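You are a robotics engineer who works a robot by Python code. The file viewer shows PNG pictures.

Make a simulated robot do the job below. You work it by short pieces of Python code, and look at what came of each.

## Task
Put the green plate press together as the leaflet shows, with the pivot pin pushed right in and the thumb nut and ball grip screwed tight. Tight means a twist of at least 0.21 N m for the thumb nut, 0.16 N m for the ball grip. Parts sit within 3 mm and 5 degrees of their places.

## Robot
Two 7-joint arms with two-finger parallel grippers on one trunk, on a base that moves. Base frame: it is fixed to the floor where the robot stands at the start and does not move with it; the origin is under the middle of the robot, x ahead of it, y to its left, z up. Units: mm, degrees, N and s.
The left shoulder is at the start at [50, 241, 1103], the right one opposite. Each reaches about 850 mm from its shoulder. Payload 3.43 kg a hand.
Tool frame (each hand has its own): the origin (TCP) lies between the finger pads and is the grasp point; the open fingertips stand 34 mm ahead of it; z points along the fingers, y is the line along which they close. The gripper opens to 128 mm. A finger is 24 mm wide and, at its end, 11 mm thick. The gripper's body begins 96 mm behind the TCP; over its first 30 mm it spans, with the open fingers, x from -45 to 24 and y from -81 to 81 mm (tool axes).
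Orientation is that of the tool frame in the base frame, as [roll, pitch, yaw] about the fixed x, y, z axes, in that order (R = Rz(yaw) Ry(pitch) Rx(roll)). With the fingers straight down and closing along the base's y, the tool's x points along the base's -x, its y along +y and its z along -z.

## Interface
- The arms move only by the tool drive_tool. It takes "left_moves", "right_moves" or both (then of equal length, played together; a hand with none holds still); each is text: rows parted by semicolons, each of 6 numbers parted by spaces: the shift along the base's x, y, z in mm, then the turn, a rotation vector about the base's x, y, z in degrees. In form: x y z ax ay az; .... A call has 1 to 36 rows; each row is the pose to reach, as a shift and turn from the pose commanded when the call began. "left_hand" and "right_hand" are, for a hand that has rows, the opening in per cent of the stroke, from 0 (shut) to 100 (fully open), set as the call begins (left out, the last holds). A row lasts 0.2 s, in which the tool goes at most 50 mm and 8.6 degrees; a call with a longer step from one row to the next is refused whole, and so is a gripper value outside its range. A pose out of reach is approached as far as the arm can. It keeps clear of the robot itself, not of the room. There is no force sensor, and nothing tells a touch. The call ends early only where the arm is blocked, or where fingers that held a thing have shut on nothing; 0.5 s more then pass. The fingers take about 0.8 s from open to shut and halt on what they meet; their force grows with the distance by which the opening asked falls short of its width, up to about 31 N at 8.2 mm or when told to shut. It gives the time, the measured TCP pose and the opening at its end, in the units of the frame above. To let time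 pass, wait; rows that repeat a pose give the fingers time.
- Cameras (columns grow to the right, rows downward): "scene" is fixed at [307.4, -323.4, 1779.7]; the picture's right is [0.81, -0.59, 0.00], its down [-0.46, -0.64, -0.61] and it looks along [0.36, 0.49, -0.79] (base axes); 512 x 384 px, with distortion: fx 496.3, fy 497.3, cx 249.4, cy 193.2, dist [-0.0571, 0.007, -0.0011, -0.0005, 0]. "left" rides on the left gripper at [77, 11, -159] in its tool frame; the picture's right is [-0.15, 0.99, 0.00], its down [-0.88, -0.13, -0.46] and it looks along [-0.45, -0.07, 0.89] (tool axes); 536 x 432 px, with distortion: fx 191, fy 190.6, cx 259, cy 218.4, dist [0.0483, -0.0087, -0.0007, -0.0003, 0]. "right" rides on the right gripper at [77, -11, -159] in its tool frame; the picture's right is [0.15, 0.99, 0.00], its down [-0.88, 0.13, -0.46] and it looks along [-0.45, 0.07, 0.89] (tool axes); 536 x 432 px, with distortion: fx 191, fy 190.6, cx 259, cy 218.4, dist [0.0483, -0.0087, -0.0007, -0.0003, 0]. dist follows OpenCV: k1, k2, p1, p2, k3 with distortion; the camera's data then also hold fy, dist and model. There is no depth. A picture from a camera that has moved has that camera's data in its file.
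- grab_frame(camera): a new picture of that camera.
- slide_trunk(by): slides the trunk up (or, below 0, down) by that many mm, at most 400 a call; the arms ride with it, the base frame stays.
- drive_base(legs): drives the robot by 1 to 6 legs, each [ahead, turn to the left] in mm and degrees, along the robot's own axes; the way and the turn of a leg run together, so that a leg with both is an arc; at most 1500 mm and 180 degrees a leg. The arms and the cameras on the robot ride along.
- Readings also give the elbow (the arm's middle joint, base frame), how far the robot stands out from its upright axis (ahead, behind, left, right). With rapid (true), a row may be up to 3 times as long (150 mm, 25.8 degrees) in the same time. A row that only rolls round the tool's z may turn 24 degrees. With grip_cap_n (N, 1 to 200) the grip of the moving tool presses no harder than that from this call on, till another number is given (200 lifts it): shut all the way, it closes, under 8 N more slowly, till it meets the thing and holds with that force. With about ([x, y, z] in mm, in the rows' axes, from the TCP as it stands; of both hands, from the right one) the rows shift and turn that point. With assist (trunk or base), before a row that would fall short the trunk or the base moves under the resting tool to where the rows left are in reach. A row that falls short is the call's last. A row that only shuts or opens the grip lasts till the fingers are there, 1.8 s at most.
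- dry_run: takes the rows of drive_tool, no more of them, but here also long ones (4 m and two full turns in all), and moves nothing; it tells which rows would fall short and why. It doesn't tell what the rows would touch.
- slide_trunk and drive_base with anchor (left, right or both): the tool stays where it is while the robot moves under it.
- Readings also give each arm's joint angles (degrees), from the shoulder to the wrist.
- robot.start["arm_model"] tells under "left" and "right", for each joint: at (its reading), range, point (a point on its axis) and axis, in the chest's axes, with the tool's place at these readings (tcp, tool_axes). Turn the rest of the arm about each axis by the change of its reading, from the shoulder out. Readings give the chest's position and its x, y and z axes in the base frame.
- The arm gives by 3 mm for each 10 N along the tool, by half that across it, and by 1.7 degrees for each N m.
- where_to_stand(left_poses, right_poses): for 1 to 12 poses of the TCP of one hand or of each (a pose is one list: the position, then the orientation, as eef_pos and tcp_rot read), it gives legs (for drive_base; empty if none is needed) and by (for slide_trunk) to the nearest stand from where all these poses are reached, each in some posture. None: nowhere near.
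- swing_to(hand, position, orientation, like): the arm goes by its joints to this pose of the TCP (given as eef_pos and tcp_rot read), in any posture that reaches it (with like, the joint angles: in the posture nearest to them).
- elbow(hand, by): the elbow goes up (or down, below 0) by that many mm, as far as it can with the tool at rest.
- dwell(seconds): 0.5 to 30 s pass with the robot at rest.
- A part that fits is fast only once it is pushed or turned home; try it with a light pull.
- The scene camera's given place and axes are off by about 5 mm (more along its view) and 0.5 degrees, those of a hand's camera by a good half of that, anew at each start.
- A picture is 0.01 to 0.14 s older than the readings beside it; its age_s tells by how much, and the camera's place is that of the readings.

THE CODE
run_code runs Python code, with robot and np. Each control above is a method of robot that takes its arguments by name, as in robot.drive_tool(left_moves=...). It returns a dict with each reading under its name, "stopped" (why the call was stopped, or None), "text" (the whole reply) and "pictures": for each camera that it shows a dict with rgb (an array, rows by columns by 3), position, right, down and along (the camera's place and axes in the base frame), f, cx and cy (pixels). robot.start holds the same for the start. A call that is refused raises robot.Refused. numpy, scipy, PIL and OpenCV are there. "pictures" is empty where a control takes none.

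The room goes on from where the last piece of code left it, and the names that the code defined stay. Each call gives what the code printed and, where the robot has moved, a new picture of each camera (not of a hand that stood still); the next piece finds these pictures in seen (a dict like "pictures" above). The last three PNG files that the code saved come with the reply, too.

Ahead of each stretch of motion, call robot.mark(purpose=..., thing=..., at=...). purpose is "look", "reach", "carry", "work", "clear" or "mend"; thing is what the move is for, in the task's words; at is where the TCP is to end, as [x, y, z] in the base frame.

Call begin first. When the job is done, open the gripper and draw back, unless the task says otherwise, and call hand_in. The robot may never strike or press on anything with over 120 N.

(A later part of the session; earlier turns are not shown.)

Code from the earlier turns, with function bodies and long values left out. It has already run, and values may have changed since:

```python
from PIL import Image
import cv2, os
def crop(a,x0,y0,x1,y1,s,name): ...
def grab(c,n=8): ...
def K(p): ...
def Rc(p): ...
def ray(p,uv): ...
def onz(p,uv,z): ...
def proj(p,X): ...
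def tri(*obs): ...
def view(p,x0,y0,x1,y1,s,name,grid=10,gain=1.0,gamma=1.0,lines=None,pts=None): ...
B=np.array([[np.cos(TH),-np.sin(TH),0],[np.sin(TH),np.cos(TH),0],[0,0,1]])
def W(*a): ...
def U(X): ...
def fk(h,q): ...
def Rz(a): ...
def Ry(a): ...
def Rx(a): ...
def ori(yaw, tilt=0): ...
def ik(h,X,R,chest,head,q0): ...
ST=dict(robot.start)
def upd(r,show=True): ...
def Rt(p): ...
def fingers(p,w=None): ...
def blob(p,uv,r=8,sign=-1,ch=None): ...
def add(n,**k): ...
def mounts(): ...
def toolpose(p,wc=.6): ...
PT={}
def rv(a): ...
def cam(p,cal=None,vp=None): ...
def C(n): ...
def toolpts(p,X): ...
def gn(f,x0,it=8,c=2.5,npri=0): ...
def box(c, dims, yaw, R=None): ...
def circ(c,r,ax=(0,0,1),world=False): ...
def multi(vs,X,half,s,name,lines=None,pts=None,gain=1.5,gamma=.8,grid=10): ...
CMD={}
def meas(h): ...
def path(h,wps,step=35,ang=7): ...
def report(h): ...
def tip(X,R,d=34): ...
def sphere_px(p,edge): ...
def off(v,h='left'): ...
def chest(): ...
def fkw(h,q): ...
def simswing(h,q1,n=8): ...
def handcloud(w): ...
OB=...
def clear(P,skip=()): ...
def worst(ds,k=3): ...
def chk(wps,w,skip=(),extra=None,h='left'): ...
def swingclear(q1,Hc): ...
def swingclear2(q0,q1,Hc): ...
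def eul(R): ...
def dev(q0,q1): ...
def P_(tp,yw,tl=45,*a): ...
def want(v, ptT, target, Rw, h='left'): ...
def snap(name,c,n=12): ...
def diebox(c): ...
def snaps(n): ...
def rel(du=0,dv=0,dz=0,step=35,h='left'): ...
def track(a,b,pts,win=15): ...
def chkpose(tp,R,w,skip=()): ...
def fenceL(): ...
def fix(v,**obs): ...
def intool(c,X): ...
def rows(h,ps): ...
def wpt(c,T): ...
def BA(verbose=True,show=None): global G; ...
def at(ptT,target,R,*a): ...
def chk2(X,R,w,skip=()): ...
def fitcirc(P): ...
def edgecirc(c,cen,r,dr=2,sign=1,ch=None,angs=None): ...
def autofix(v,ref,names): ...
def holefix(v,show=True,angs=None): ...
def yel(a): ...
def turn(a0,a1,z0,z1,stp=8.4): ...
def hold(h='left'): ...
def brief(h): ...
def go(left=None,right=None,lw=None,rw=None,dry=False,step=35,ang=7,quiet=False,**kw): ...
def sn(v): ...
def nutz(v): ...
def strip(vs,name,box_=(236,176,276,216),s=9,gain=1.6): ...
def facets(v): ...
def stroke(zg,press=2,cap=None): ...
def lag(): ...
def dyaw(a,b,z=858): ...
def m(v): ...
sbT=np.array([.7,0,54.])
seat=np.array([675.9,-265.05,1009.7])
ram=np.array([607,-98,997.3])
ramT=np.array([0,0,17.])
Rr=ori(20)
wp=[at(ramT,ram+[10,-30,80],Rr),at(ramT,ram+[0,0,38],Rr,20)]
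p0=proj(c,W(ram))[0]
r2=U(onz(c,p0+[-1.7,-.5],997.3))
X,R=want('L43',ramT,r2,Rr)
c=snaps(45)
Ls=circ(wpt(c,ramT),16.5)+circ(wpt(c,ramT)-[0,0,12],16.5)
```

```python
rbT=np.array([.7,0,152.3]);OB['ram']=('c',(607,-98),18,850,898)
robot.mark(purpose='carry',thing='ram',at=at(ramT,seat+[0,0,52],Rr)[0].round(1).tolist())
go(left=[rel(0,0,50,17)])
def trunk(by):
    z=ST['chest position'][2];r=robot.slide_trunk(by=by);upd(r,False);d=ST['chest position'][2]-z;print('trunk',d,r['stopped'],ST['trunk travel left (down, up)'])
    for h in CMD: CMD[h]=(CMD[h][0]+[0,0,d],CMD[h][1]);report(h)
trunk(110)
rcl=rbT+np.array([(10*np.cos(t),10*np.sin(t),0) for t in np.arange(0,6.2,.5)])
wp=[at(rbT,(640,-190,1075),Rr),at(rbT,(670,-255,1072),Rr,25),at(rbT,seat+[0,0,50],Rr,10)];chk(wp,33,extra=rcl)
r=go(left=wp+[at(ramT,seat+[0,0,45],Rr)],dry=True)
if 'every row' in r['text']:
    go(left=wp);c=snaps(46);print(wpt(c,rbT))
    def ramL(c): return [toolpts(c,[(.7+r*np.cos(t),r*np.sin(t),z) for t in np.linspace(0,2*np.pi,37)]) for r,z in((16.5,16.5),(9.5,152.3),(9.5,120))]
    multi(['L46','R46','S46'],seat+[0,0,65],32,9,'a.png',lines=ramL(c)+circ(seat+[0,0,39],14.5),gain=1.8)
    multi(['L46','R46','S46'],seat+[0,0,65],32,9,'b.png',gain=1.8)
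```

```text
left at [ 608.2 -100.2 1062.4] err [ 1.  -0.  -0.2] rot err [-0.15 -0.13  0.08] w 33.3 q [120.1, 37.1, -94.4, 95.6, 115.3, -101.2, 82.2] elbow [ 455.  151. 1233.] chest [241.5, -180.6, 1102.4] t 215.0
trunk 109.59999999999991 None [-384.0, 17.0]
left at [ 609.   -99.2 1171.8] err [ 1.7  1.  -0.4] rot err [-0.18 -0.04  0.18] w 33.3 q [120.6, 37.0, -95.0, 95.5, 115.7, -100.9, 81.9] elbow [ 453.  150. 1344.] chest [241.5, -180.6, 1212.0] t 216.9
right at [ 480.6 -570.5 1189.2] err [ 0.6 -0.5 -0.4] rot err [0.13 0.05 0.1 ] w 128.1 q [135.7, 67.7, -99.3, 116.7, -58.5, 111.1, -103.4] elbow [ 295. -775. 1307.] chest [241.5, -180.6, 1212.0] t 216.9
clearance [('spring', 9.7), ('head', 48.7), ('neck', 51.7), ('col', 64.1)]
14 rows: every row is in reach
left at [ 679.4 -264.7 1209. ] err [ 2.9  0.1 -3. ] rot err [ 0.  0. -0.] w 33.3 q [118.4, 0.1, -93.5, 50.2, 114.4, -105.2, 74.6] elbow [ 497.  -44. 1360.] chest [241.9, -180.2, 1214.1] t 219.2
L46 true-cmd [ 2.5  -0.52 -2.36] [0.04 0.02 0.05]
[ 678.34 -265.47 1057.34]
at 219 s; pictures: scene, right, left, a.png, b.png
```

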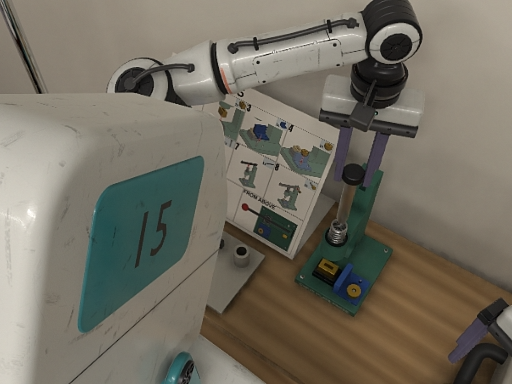

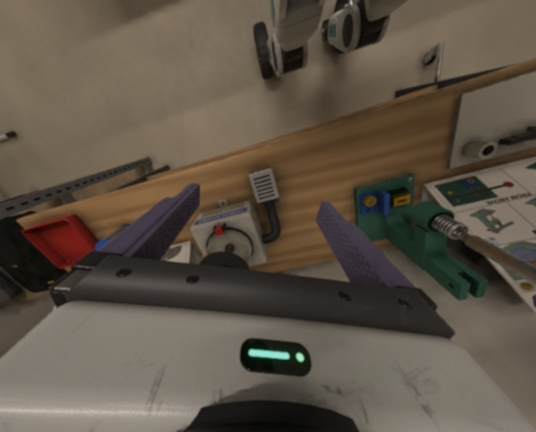

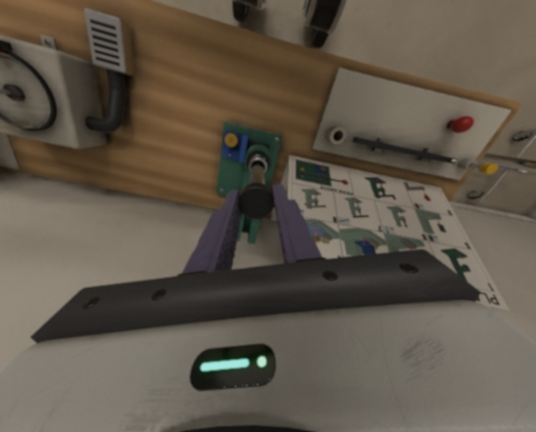

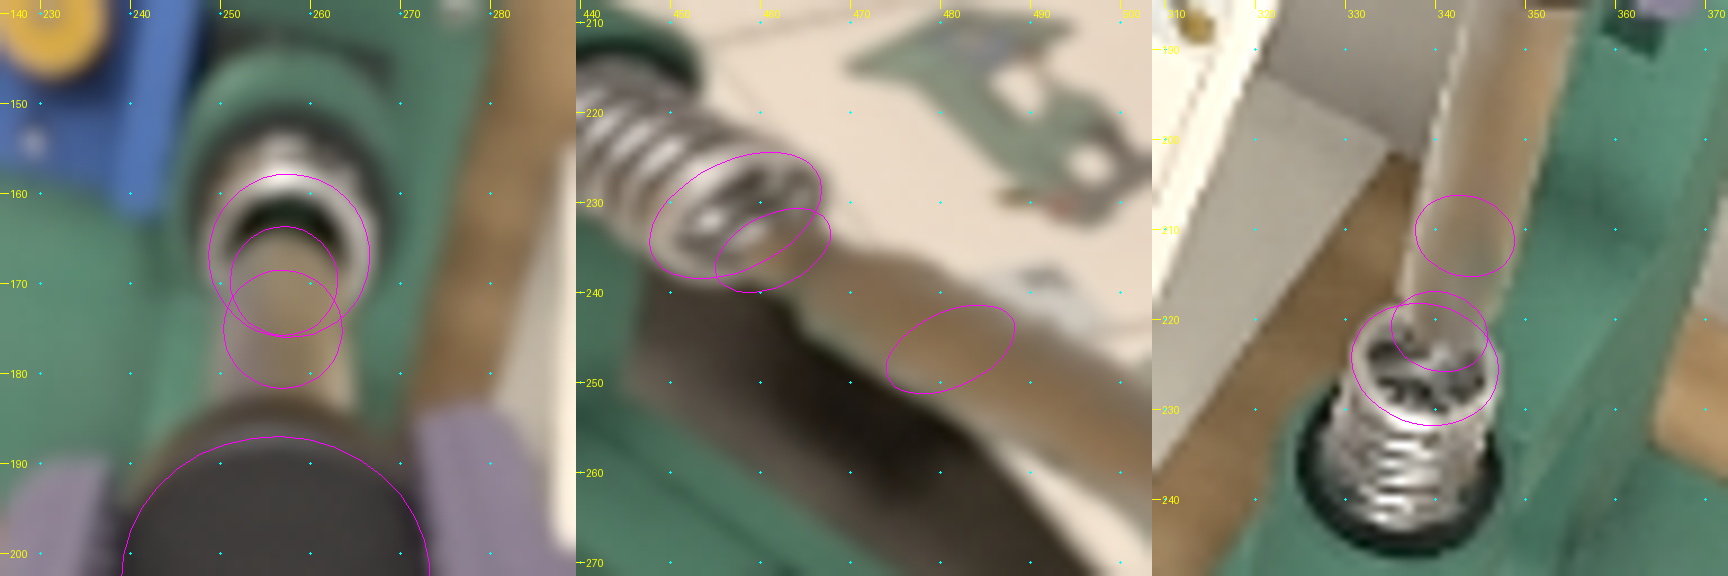

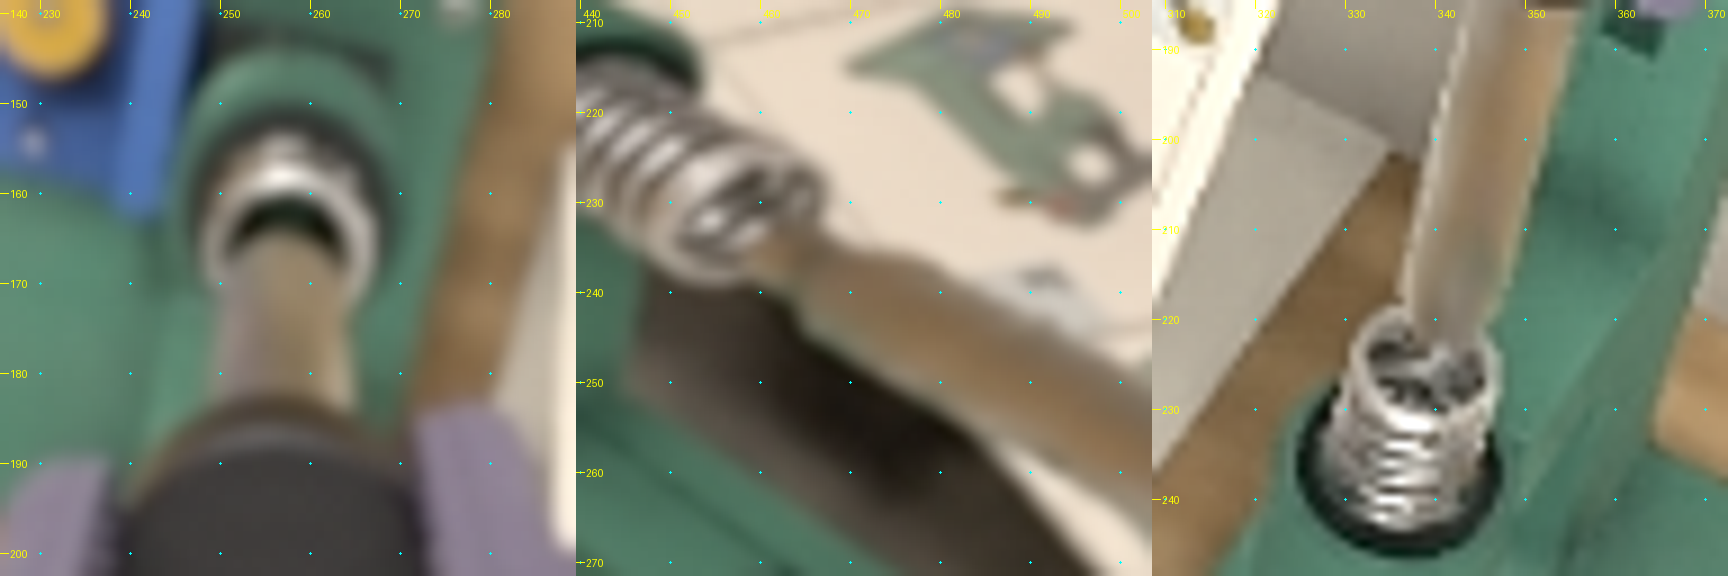

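```python
X,R=CMD['left']
go(left=[(X+W(-2.5,.3,-3),R),(X+W(-2.5,.3,-17),R,5)])
c=snaps(47);print(wpt(c,rbT))
Ls=circ(seat+[0,0,39],14.5)+circ(seat+[0,0,43],9.7)+circ(seat+[0,0,70],9.7)+circ(seat+[0,0,100],9.7)
multi(['L47','R47','S47'],seat+[0,0,55],26,11,'a.png',lines=Ls,gain=1.8)
multi(['L47','R47','S47'],seat+[0,0,55],26,11,'b.png',gain=1.8)
```

```text
left at [ 676.1 -263.3 1196.5] err [2.  1.2 1.5] rot err [0.  0.  0.1] w 33.3 q [118.0, 1.9, -95.2, 54.7, 115.3, -102.6, 76.4] elbow [ 498.  -30. 1358.] chest [242.7, -181.2, 1214.4] t 220.3
L47 true-cmd [2.71 0.93 1.32] [-0.01 -0.05  0.06]
[ 676.24 -263.84 1044.02]
at 220 s; pictures: scene, left, a.png, b.png
```

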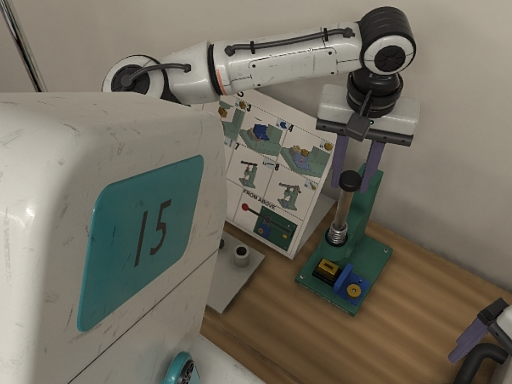

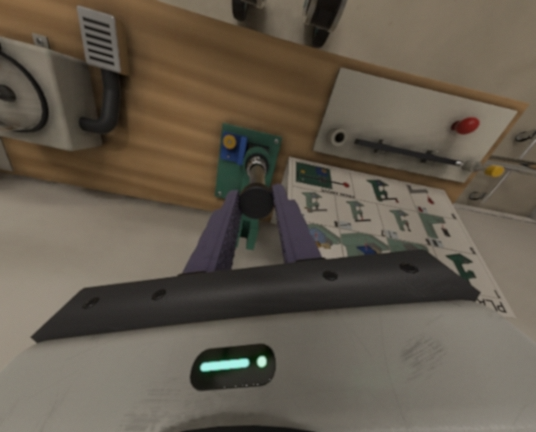

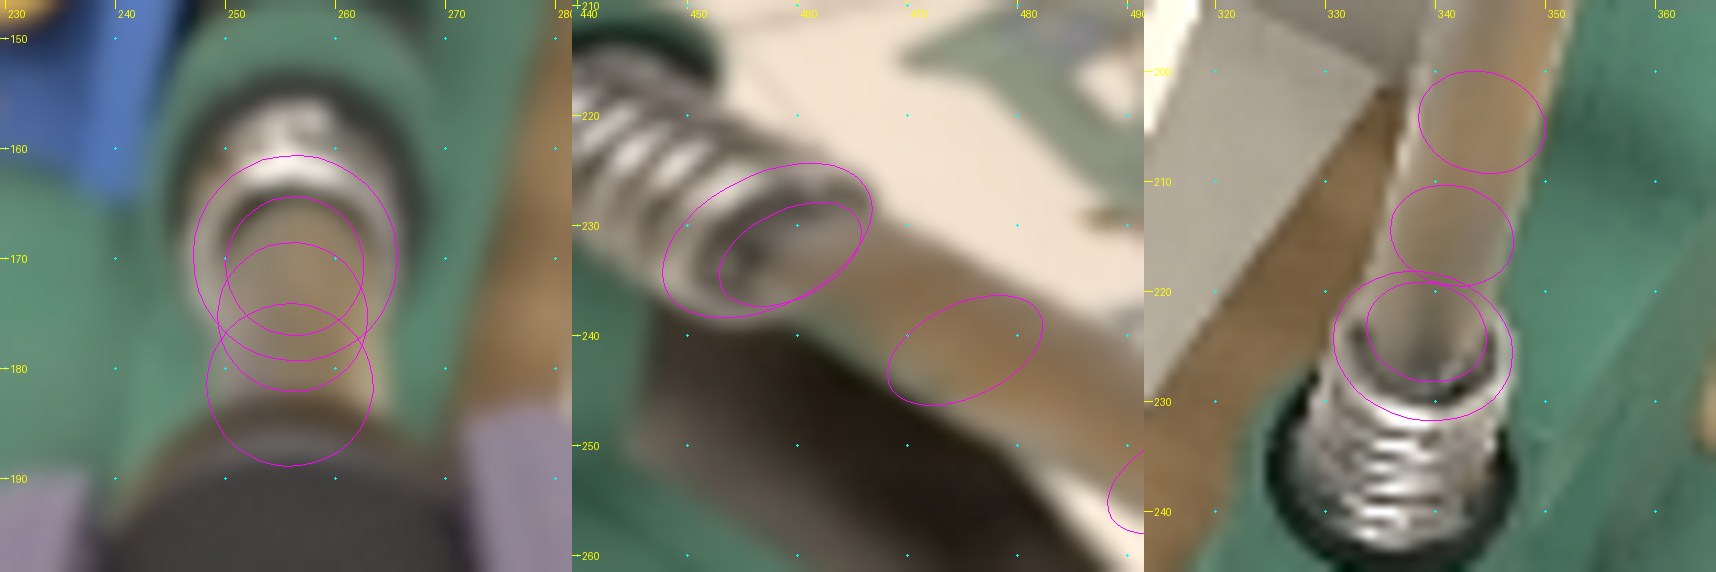

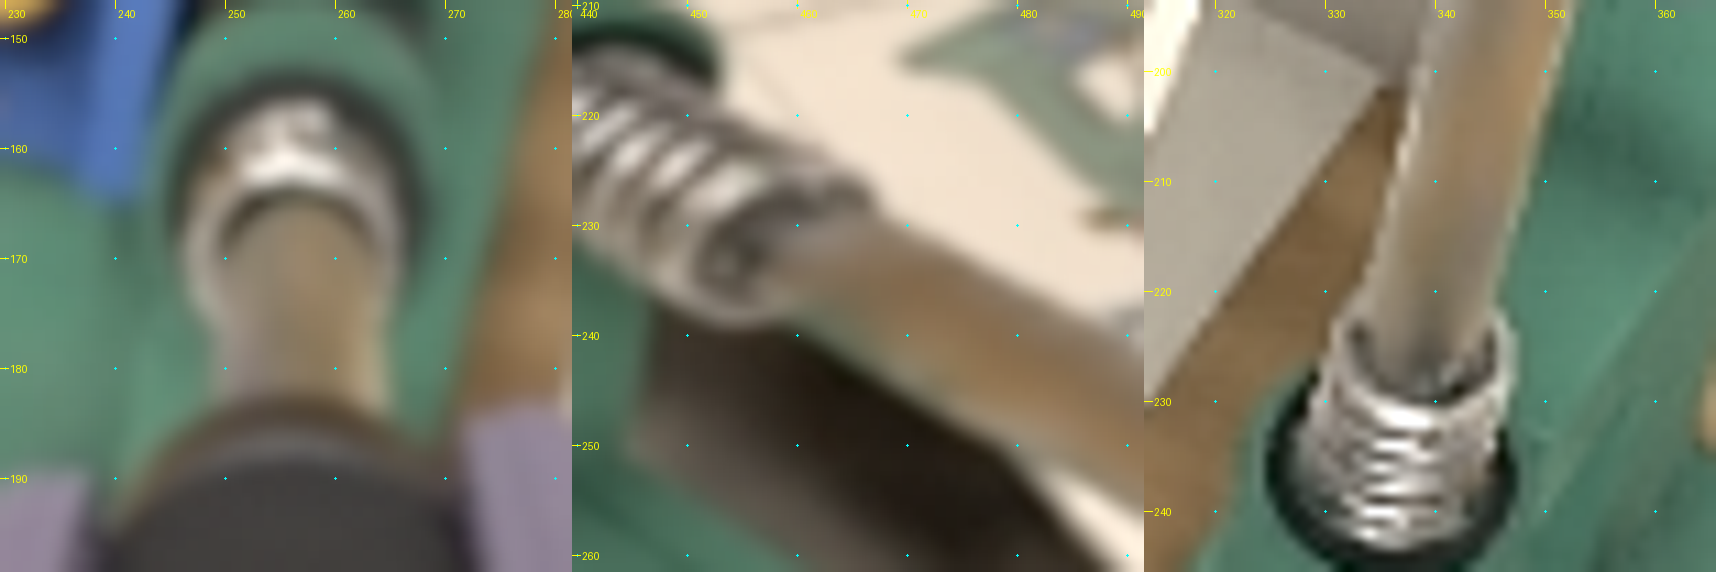

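```python
X,R=CMD['left']
go(left=[(X+W(-.2,-1,-2),R),(X+W(-.2,-1,-13),R,4)])
c=snaps(48);print(wpt(c,rbT))
if U(c['tcp']-CMD['left'][0])[2]<3.5:
    go(left=[rel(0,0,-26,7)])
    c=snaps(49);print(wpt(c,rbT))
    multi(['L49','R49','S49'],seat+[0,0,45],30,9,'a.png',lines=Ls,gain=1.8)
```

```text
left at [ 674.9 -264.2 1183.2] err [1.  1.4 1.2] rot err [ 0.  0. -0.] w 33.3 q [116.8, 2.7, -95.3, 57.1, 114.7, -101.1, 77.6] elbow [ 501.  -26. 1352.] chest [242.7, -181.1, 1214.3] t 221.4
L48 true-cmd [1.13 0.42 0.71] [ 0.05  0.01 -0.  ]
[ 674.29 -265.2  1030.41]
left at [ 675.3 -265.6 1154.7] err [ 1.4 -0.1 -1.3] rot err [0.  0.  0.1] w 33.3 q [114.4, 4.0, -95.8, 61.0, 113.1, -98.2, 79.4] elbow [ 504.  -21. 1340.] chest [242.7, -181.2, 1214.3] t 222.6
L49 true-cmd [ 0.85 -0.49 -0.84] [ 0.01 -0.03  0.11]
[ 674.12 -266.21 1002.86]
at 223 s; pictures: scene, left, a.png
```

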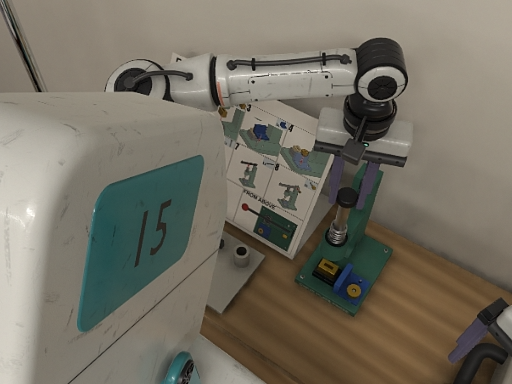

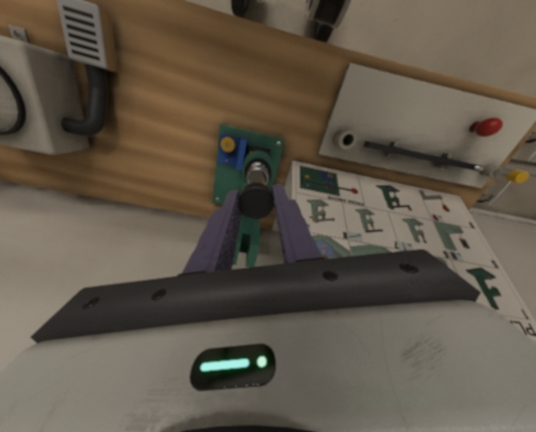

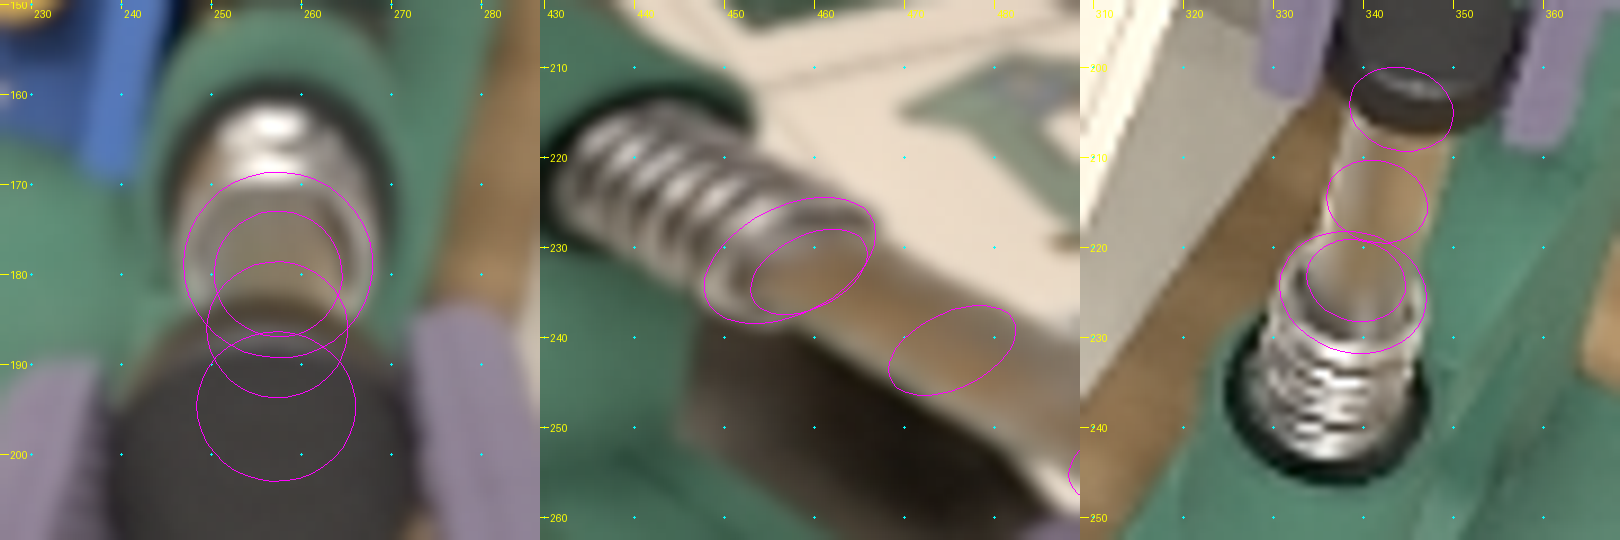

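```python
X,R=CMD['left']
go(left=[(X+W(.8,.5,-2),R),(X+W(.8,.5,-14),R,4)])
c=snaps(50);print(wpt(c,rbT))
if U(c['tcp']-CMD['left'][0])[2]<3:
    go(left=[rel(0,0,-30,8)])
    c=snaps(51);print(wpt(c,rbT))
    if U(c['tcp']-CMD['left'][0])[2]<3:
        go(left=[rel(0,0,-30,8)])
        c=snaps(52);print(wpt(c,rbT),wpt(c,ramT))
        multi(['L52','R52','S52'],seat+[0,0,35],30,9,'a.png',gain=1.8)
```

```text
left at [ 675.7 -265.  1141.5] err [ 1.1  0.  -0.5] rot err [ 0.03 -0.09  0.1 ] w 33.3 q [113.2, 4.7, -96.1, 62.6, 112.3, -96.9, 80.1] elbow [ 510.  -18. 1332.] chest [242.7, -181.2, 1214.3] t 223.9
L50 true-cmd [ 0.98 -0.07  0.61] [ 0.01 -0.15  0.01]
[ 675.38 -265.28  990.31]
left at [ 676.5 -264.3 1112.4] err [1.8 0.7 0.4] rot err [0.  0.  0.1] w 33.3 q [111.6, 5.6, -98.6, 65.6, 112.1, -93.2, 81.0] elbow [ 517.  -13. 1324.] chest [241.4, -180.5, 1213.4] t 225.2
L51 true-cmd [2.26 0.03 0.61] [ 0.   -0.07  0.08]
[ 676.45 -265.22  960.31]
left at [ 676.  -264.2 1082. ] err [1.3 0.8 0. ] rot err [-0.05 -0.44  0.1 ] w 33.3 q [109.0, 6.7, -99.5, 69.0, 109.8, -90.0, 82.8] elbow [ 520.   -7. 1310.] chest [241.8, -180.5, 1213.4] t 226.3
L52 true-cmd [1.6  0.72 0.45] [-0.07 -0.44  0.08]
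[ 676.76 -264.73  930.15] [ 676.39 -264.32 1065.45]
at 226 s; pictures: scene, left, a.png
```

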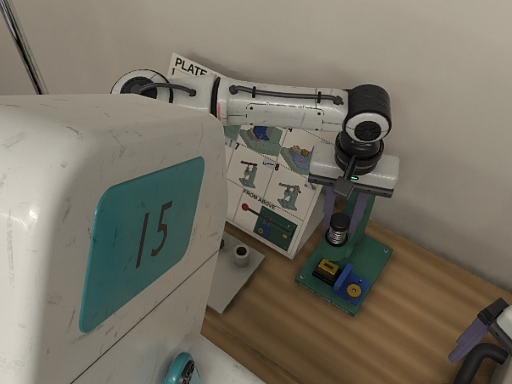

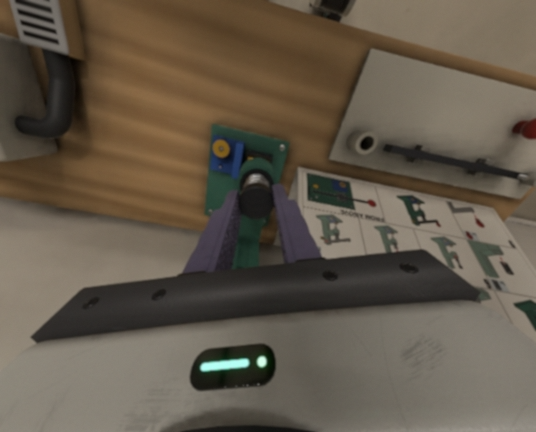

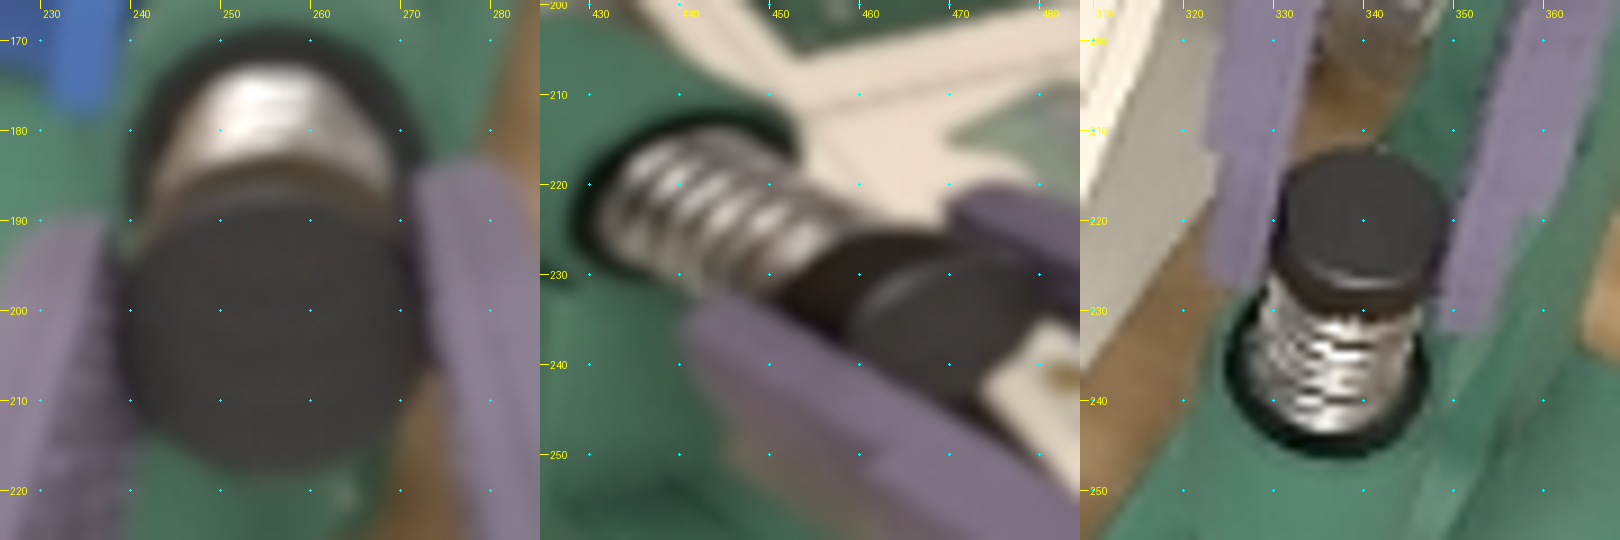

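```python
go(left=[rel(0,0,-7,2.5)])
c=snaps(53);print(wpt(c,rbT),wpt(c,ramT))
view(C('L19'),290,0,420,220,5,'a.png',gain=2.5,gamma=.6)
view(C('L37'),250,215,400,275,9,'b.png',gain=2.5,gamma=.6)
view(C('L45'),275,160,515,245,6,'c.png',gain=2.5,gamma=.6)
```

```text
left at [ 677.2 -265.2 1078.3] err [ 2.6 -0.2  3.3] rot err [-0.12 -0.26  0.1 ] w 33.3 q [108.5, 6.7, -99.6, 68.9, 109.5, -89.8, 82.7] elbow [ 520.   -7. 1308.] chest [241.3, -180.6, 1213.6] t 227.2
L53 true-cmd [ 1.78 -0.34  3.1 ] [-0.07 -0.27  0.07]
[ 676.51 -265.77  925.8 ] [ 676.52 -265.37 1061.1 ]
at 227 s; pictures: scene, left, a.png, b.png, c.png
```

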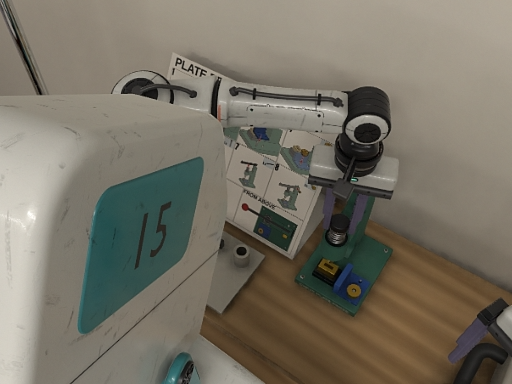

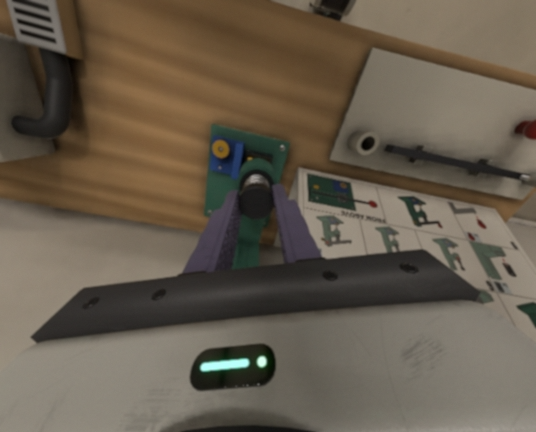

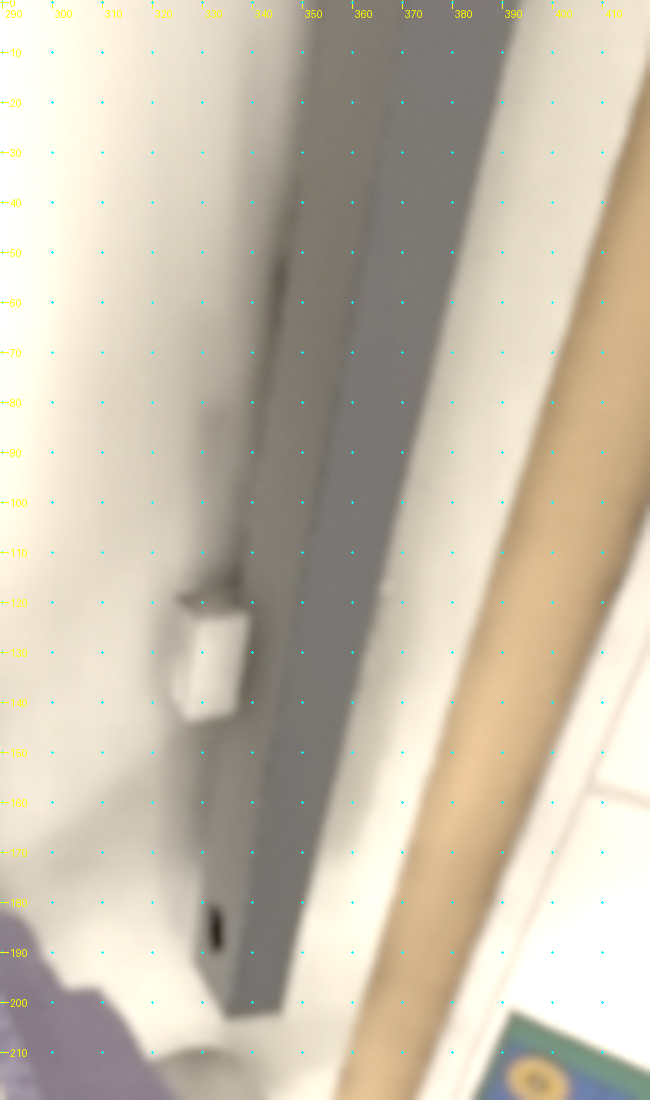

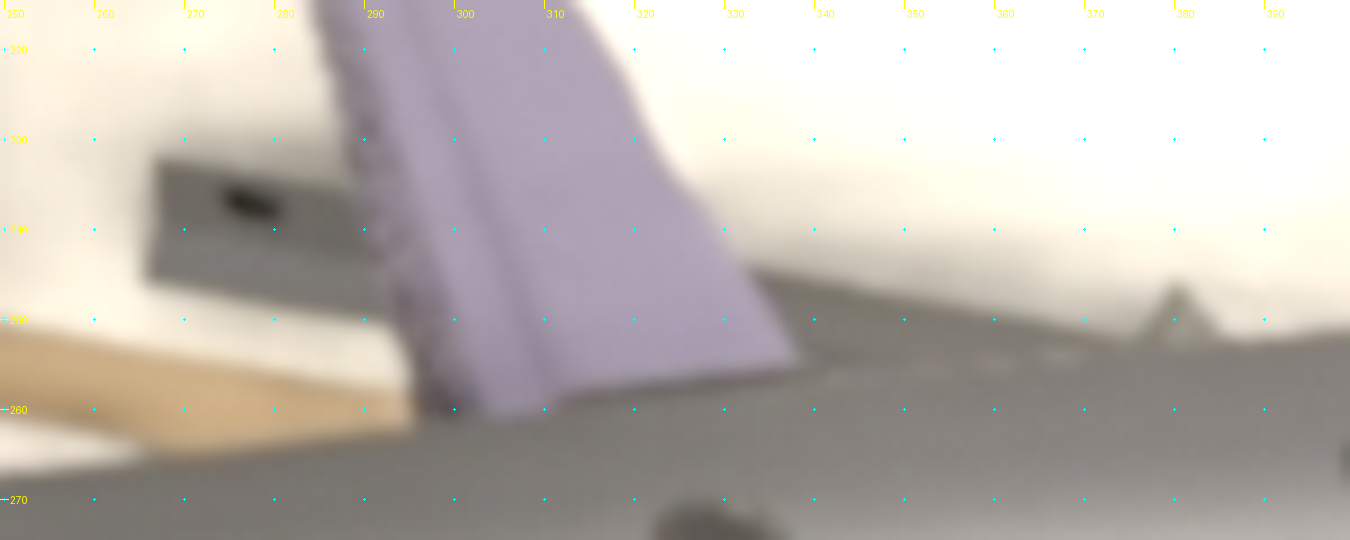

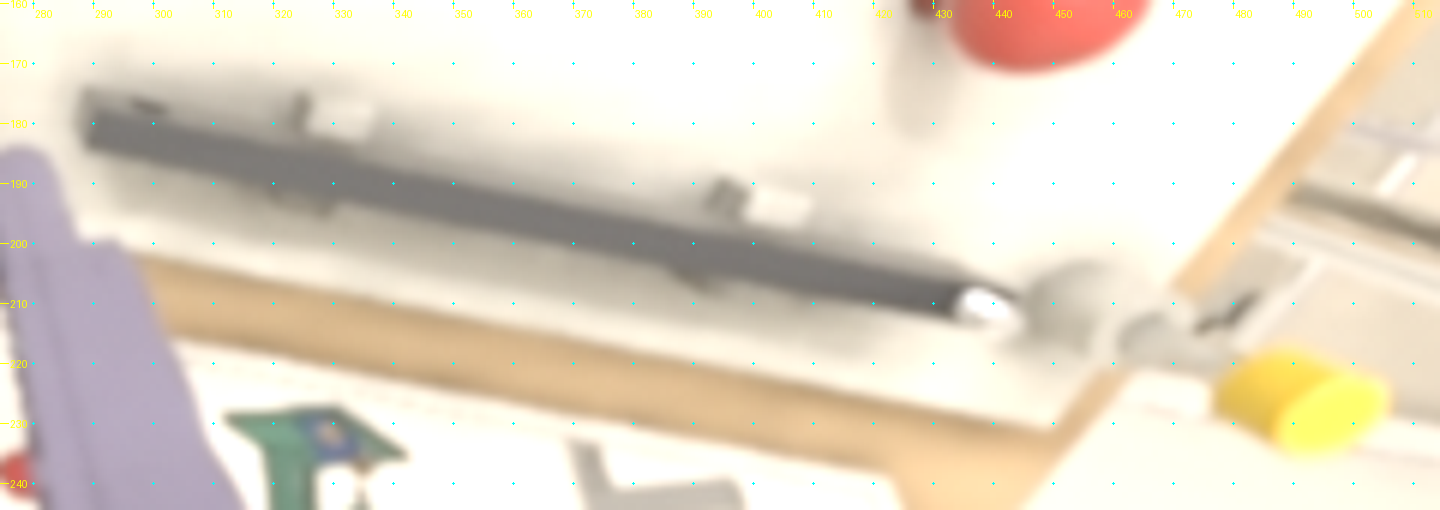

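```python
def T(**k):
    X,r=tri(*[(C(v),uv) for v,uv in k.items()]);return U(X).round(1),r
print('hole',T(L19=(332.8,185.2),L37=(277.5,237.2),S0=(214.3,242.7),L45=(299,177)))
print('top far',T(L19=(346.2,202.3),L37=(265.3,246),S0=(223.5,239.5),L45=(288,184.2)))
print('bot near',T(L37=(266.5,232),S0=(221,248.6),L19=(327.7,191)))
for v,uv in(('L19',(334.3,203.8)),('L19',(346.2,202.3)),('L3',(435,25.7)),('L3',(413,24.5)),('L19',(393,0)),('L19',(369.5,0))): print(v,U(onz(C(v),uv,889)))
print('supports',U(onz(C('L19'),(339.5,122),879)),U(onz(C('L19'),(336.5,142.5),879)),U(onz(C('L3'),(342,102.5),879)),U(onz(C('L3'),(332,120),879)))
def onv(p,uv,v):
    o,d=ray(p,uv);o,d=U(o),U(d);return o+d*(v-o[1])/d[1]
def onu(p,uv,u):
    o,d=ray(p,uv);o,d=U(o),U(d);return o+d*(u-o[0])/d[0]
print('R hole',onv(C('R3'),(526,348.8),-284.5),'L hole',onv(C('L8'),(390.3,223),-245.6))
print('slot floor',onu(C('L8'),(365,221.3),754),onu(C('L8'),(371.5,219),754))
for n in PT:
    if n.startswith('fork'):print(n,U(PT[n]))
fL=box((775,-265.1,1092),(42,38,0),0)+box((775,-265.1,1092),(42,13,30),0)+circ((776,-284.1,1072),4,(0,1,0))+circ((776,-246.1,1072),4,(0,1,0))
multi(['L8','R53','S0','L1'],(775,-265,1075),32,9,'a.png',gain=2.2,gamma=.7,lines=fL)
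multi(['L8','R53','S0','L1'],(775,-265,1075),32,9,'b.png',gain=2.6,gamma=.7)
```

```text
hole (array([600.5, -34.8, 879.2]), [0.3, 0.4, 0.5, 0.8])
top far (array([612.1, -50.4, 890. ]), [0.4, 0.4, 0.4, 0.9])
bot near (array([601.6, -50. , 867.8]), [0.6, 0.3, 0.7])
L19 [601.18 -51.09 889.  ]
L19 [613.05 -51.27 889.  ]
L3 [612.96 194.28 889.  ]
L3 [601.38 194.13 889.  ]
L19 [612.75  84.14 889.  ]
L19 [600.41  86.01 889.  ]
supports [598.37  24.77 879.  ] [598.4    8.62 879.  ] [597.17 145.24 879.  ] [597.75 129.61 879.  ]
R hole [ 776.89 -284.5  1075.48] L hole [ 775.68 -245.6  1075.63]
slot floor [ 754.   -268.76 1066.06] [ 754.   -257.46 1065.92]
forkLBo [ 795.98 -245.72 1092.22]
forkRBo [ 798.01 -284.91 1089.46]
forkRBi [ 798.01 -271.93 1089.48]
forkLBi [ 799.23 -257.41 1088.29]
forkLFo [ 752.95 -246.38 1097.5 ]
forkRFo [ 755.47 -284.53 1091.9 ]
at 227 s; pictures: a.png, b.png
```

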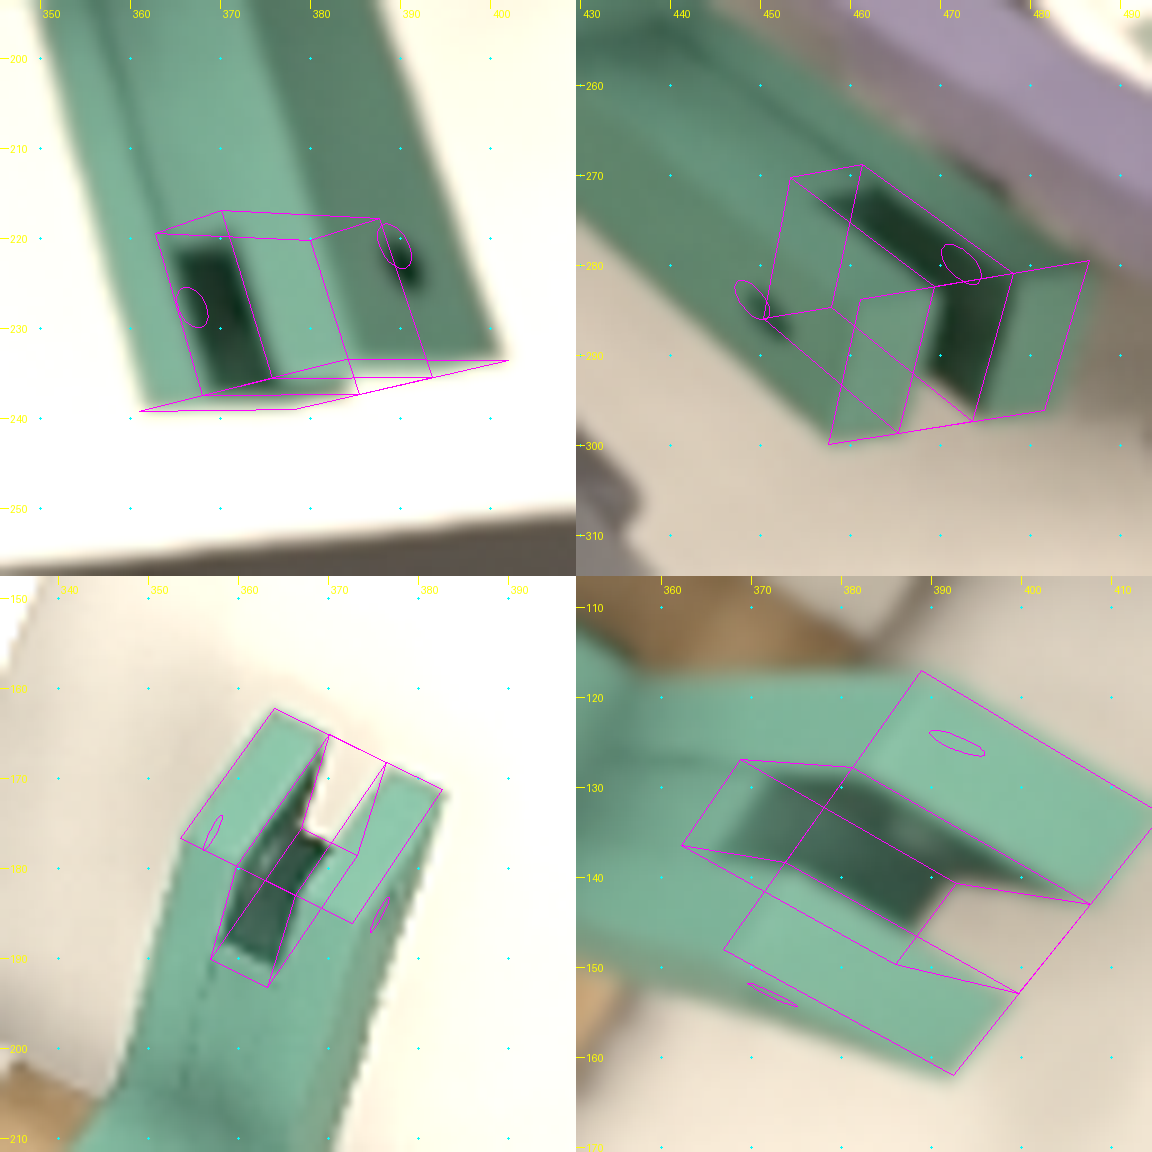

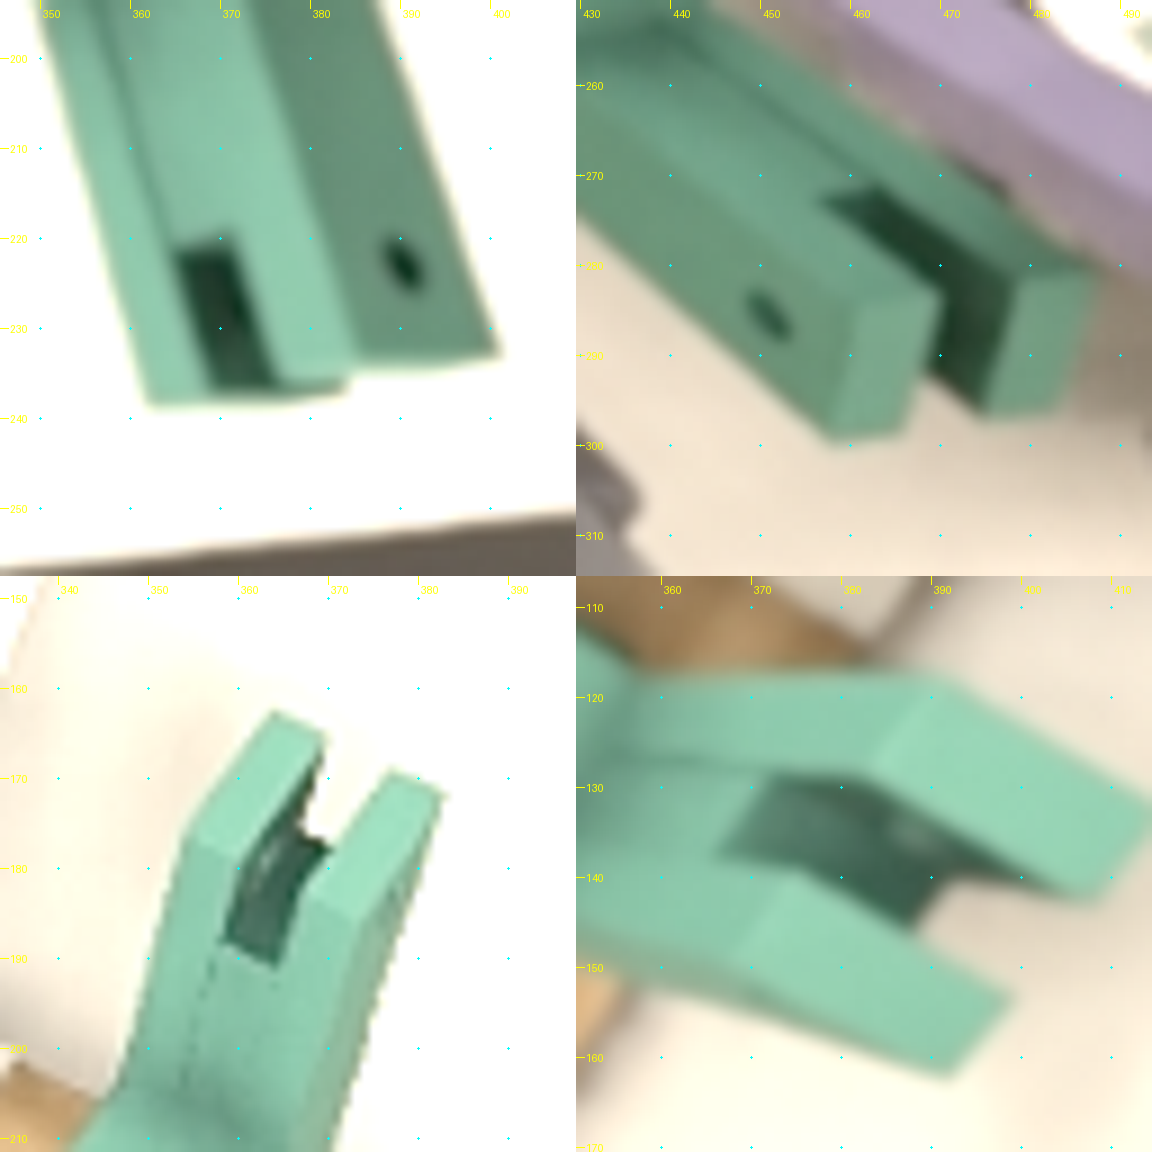

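```python
view(C('L5'),290,0,520,230,5,'a.png',gain=3,gamma=.7)
def leaf(v,name,v0,v1,s0,s1,k=8):
    c=C(v);o=U(PT['leafBR']);up=U(PT['leafTR'])-o;up[1]=0;up/=np.linalg.norm(up)
    vv,ss=np.meshgrid(np.arange(v0,v1,-1/k),np.arange(s1,s0,-1/k));X=o+ss[...,None]*up;X[...,1]=vv
    uv=proj(c,X.reshape(-1,3)@B.T).reshape(*vv.shape,2).astype(np.float32)
    return np.clip(cv2.remap(c['rgb'].astype(np.float32),uv[...,0],uv[...,1],cv2.INTER_CUBIC)*1.7,0,255).astype(np.uint8)
Image.fromarray(np.hstack([leaf('L17','',110,10,5,100,7),leaf('L10','',110,10,5,100,7)])).save('b.png')
Image.fromarray(np.hstack([leaf('L12','',20,-185,90,190,7)])).save('c.png')
```

```text
at 227 s; pictures: a.png, b.png, c.png
```

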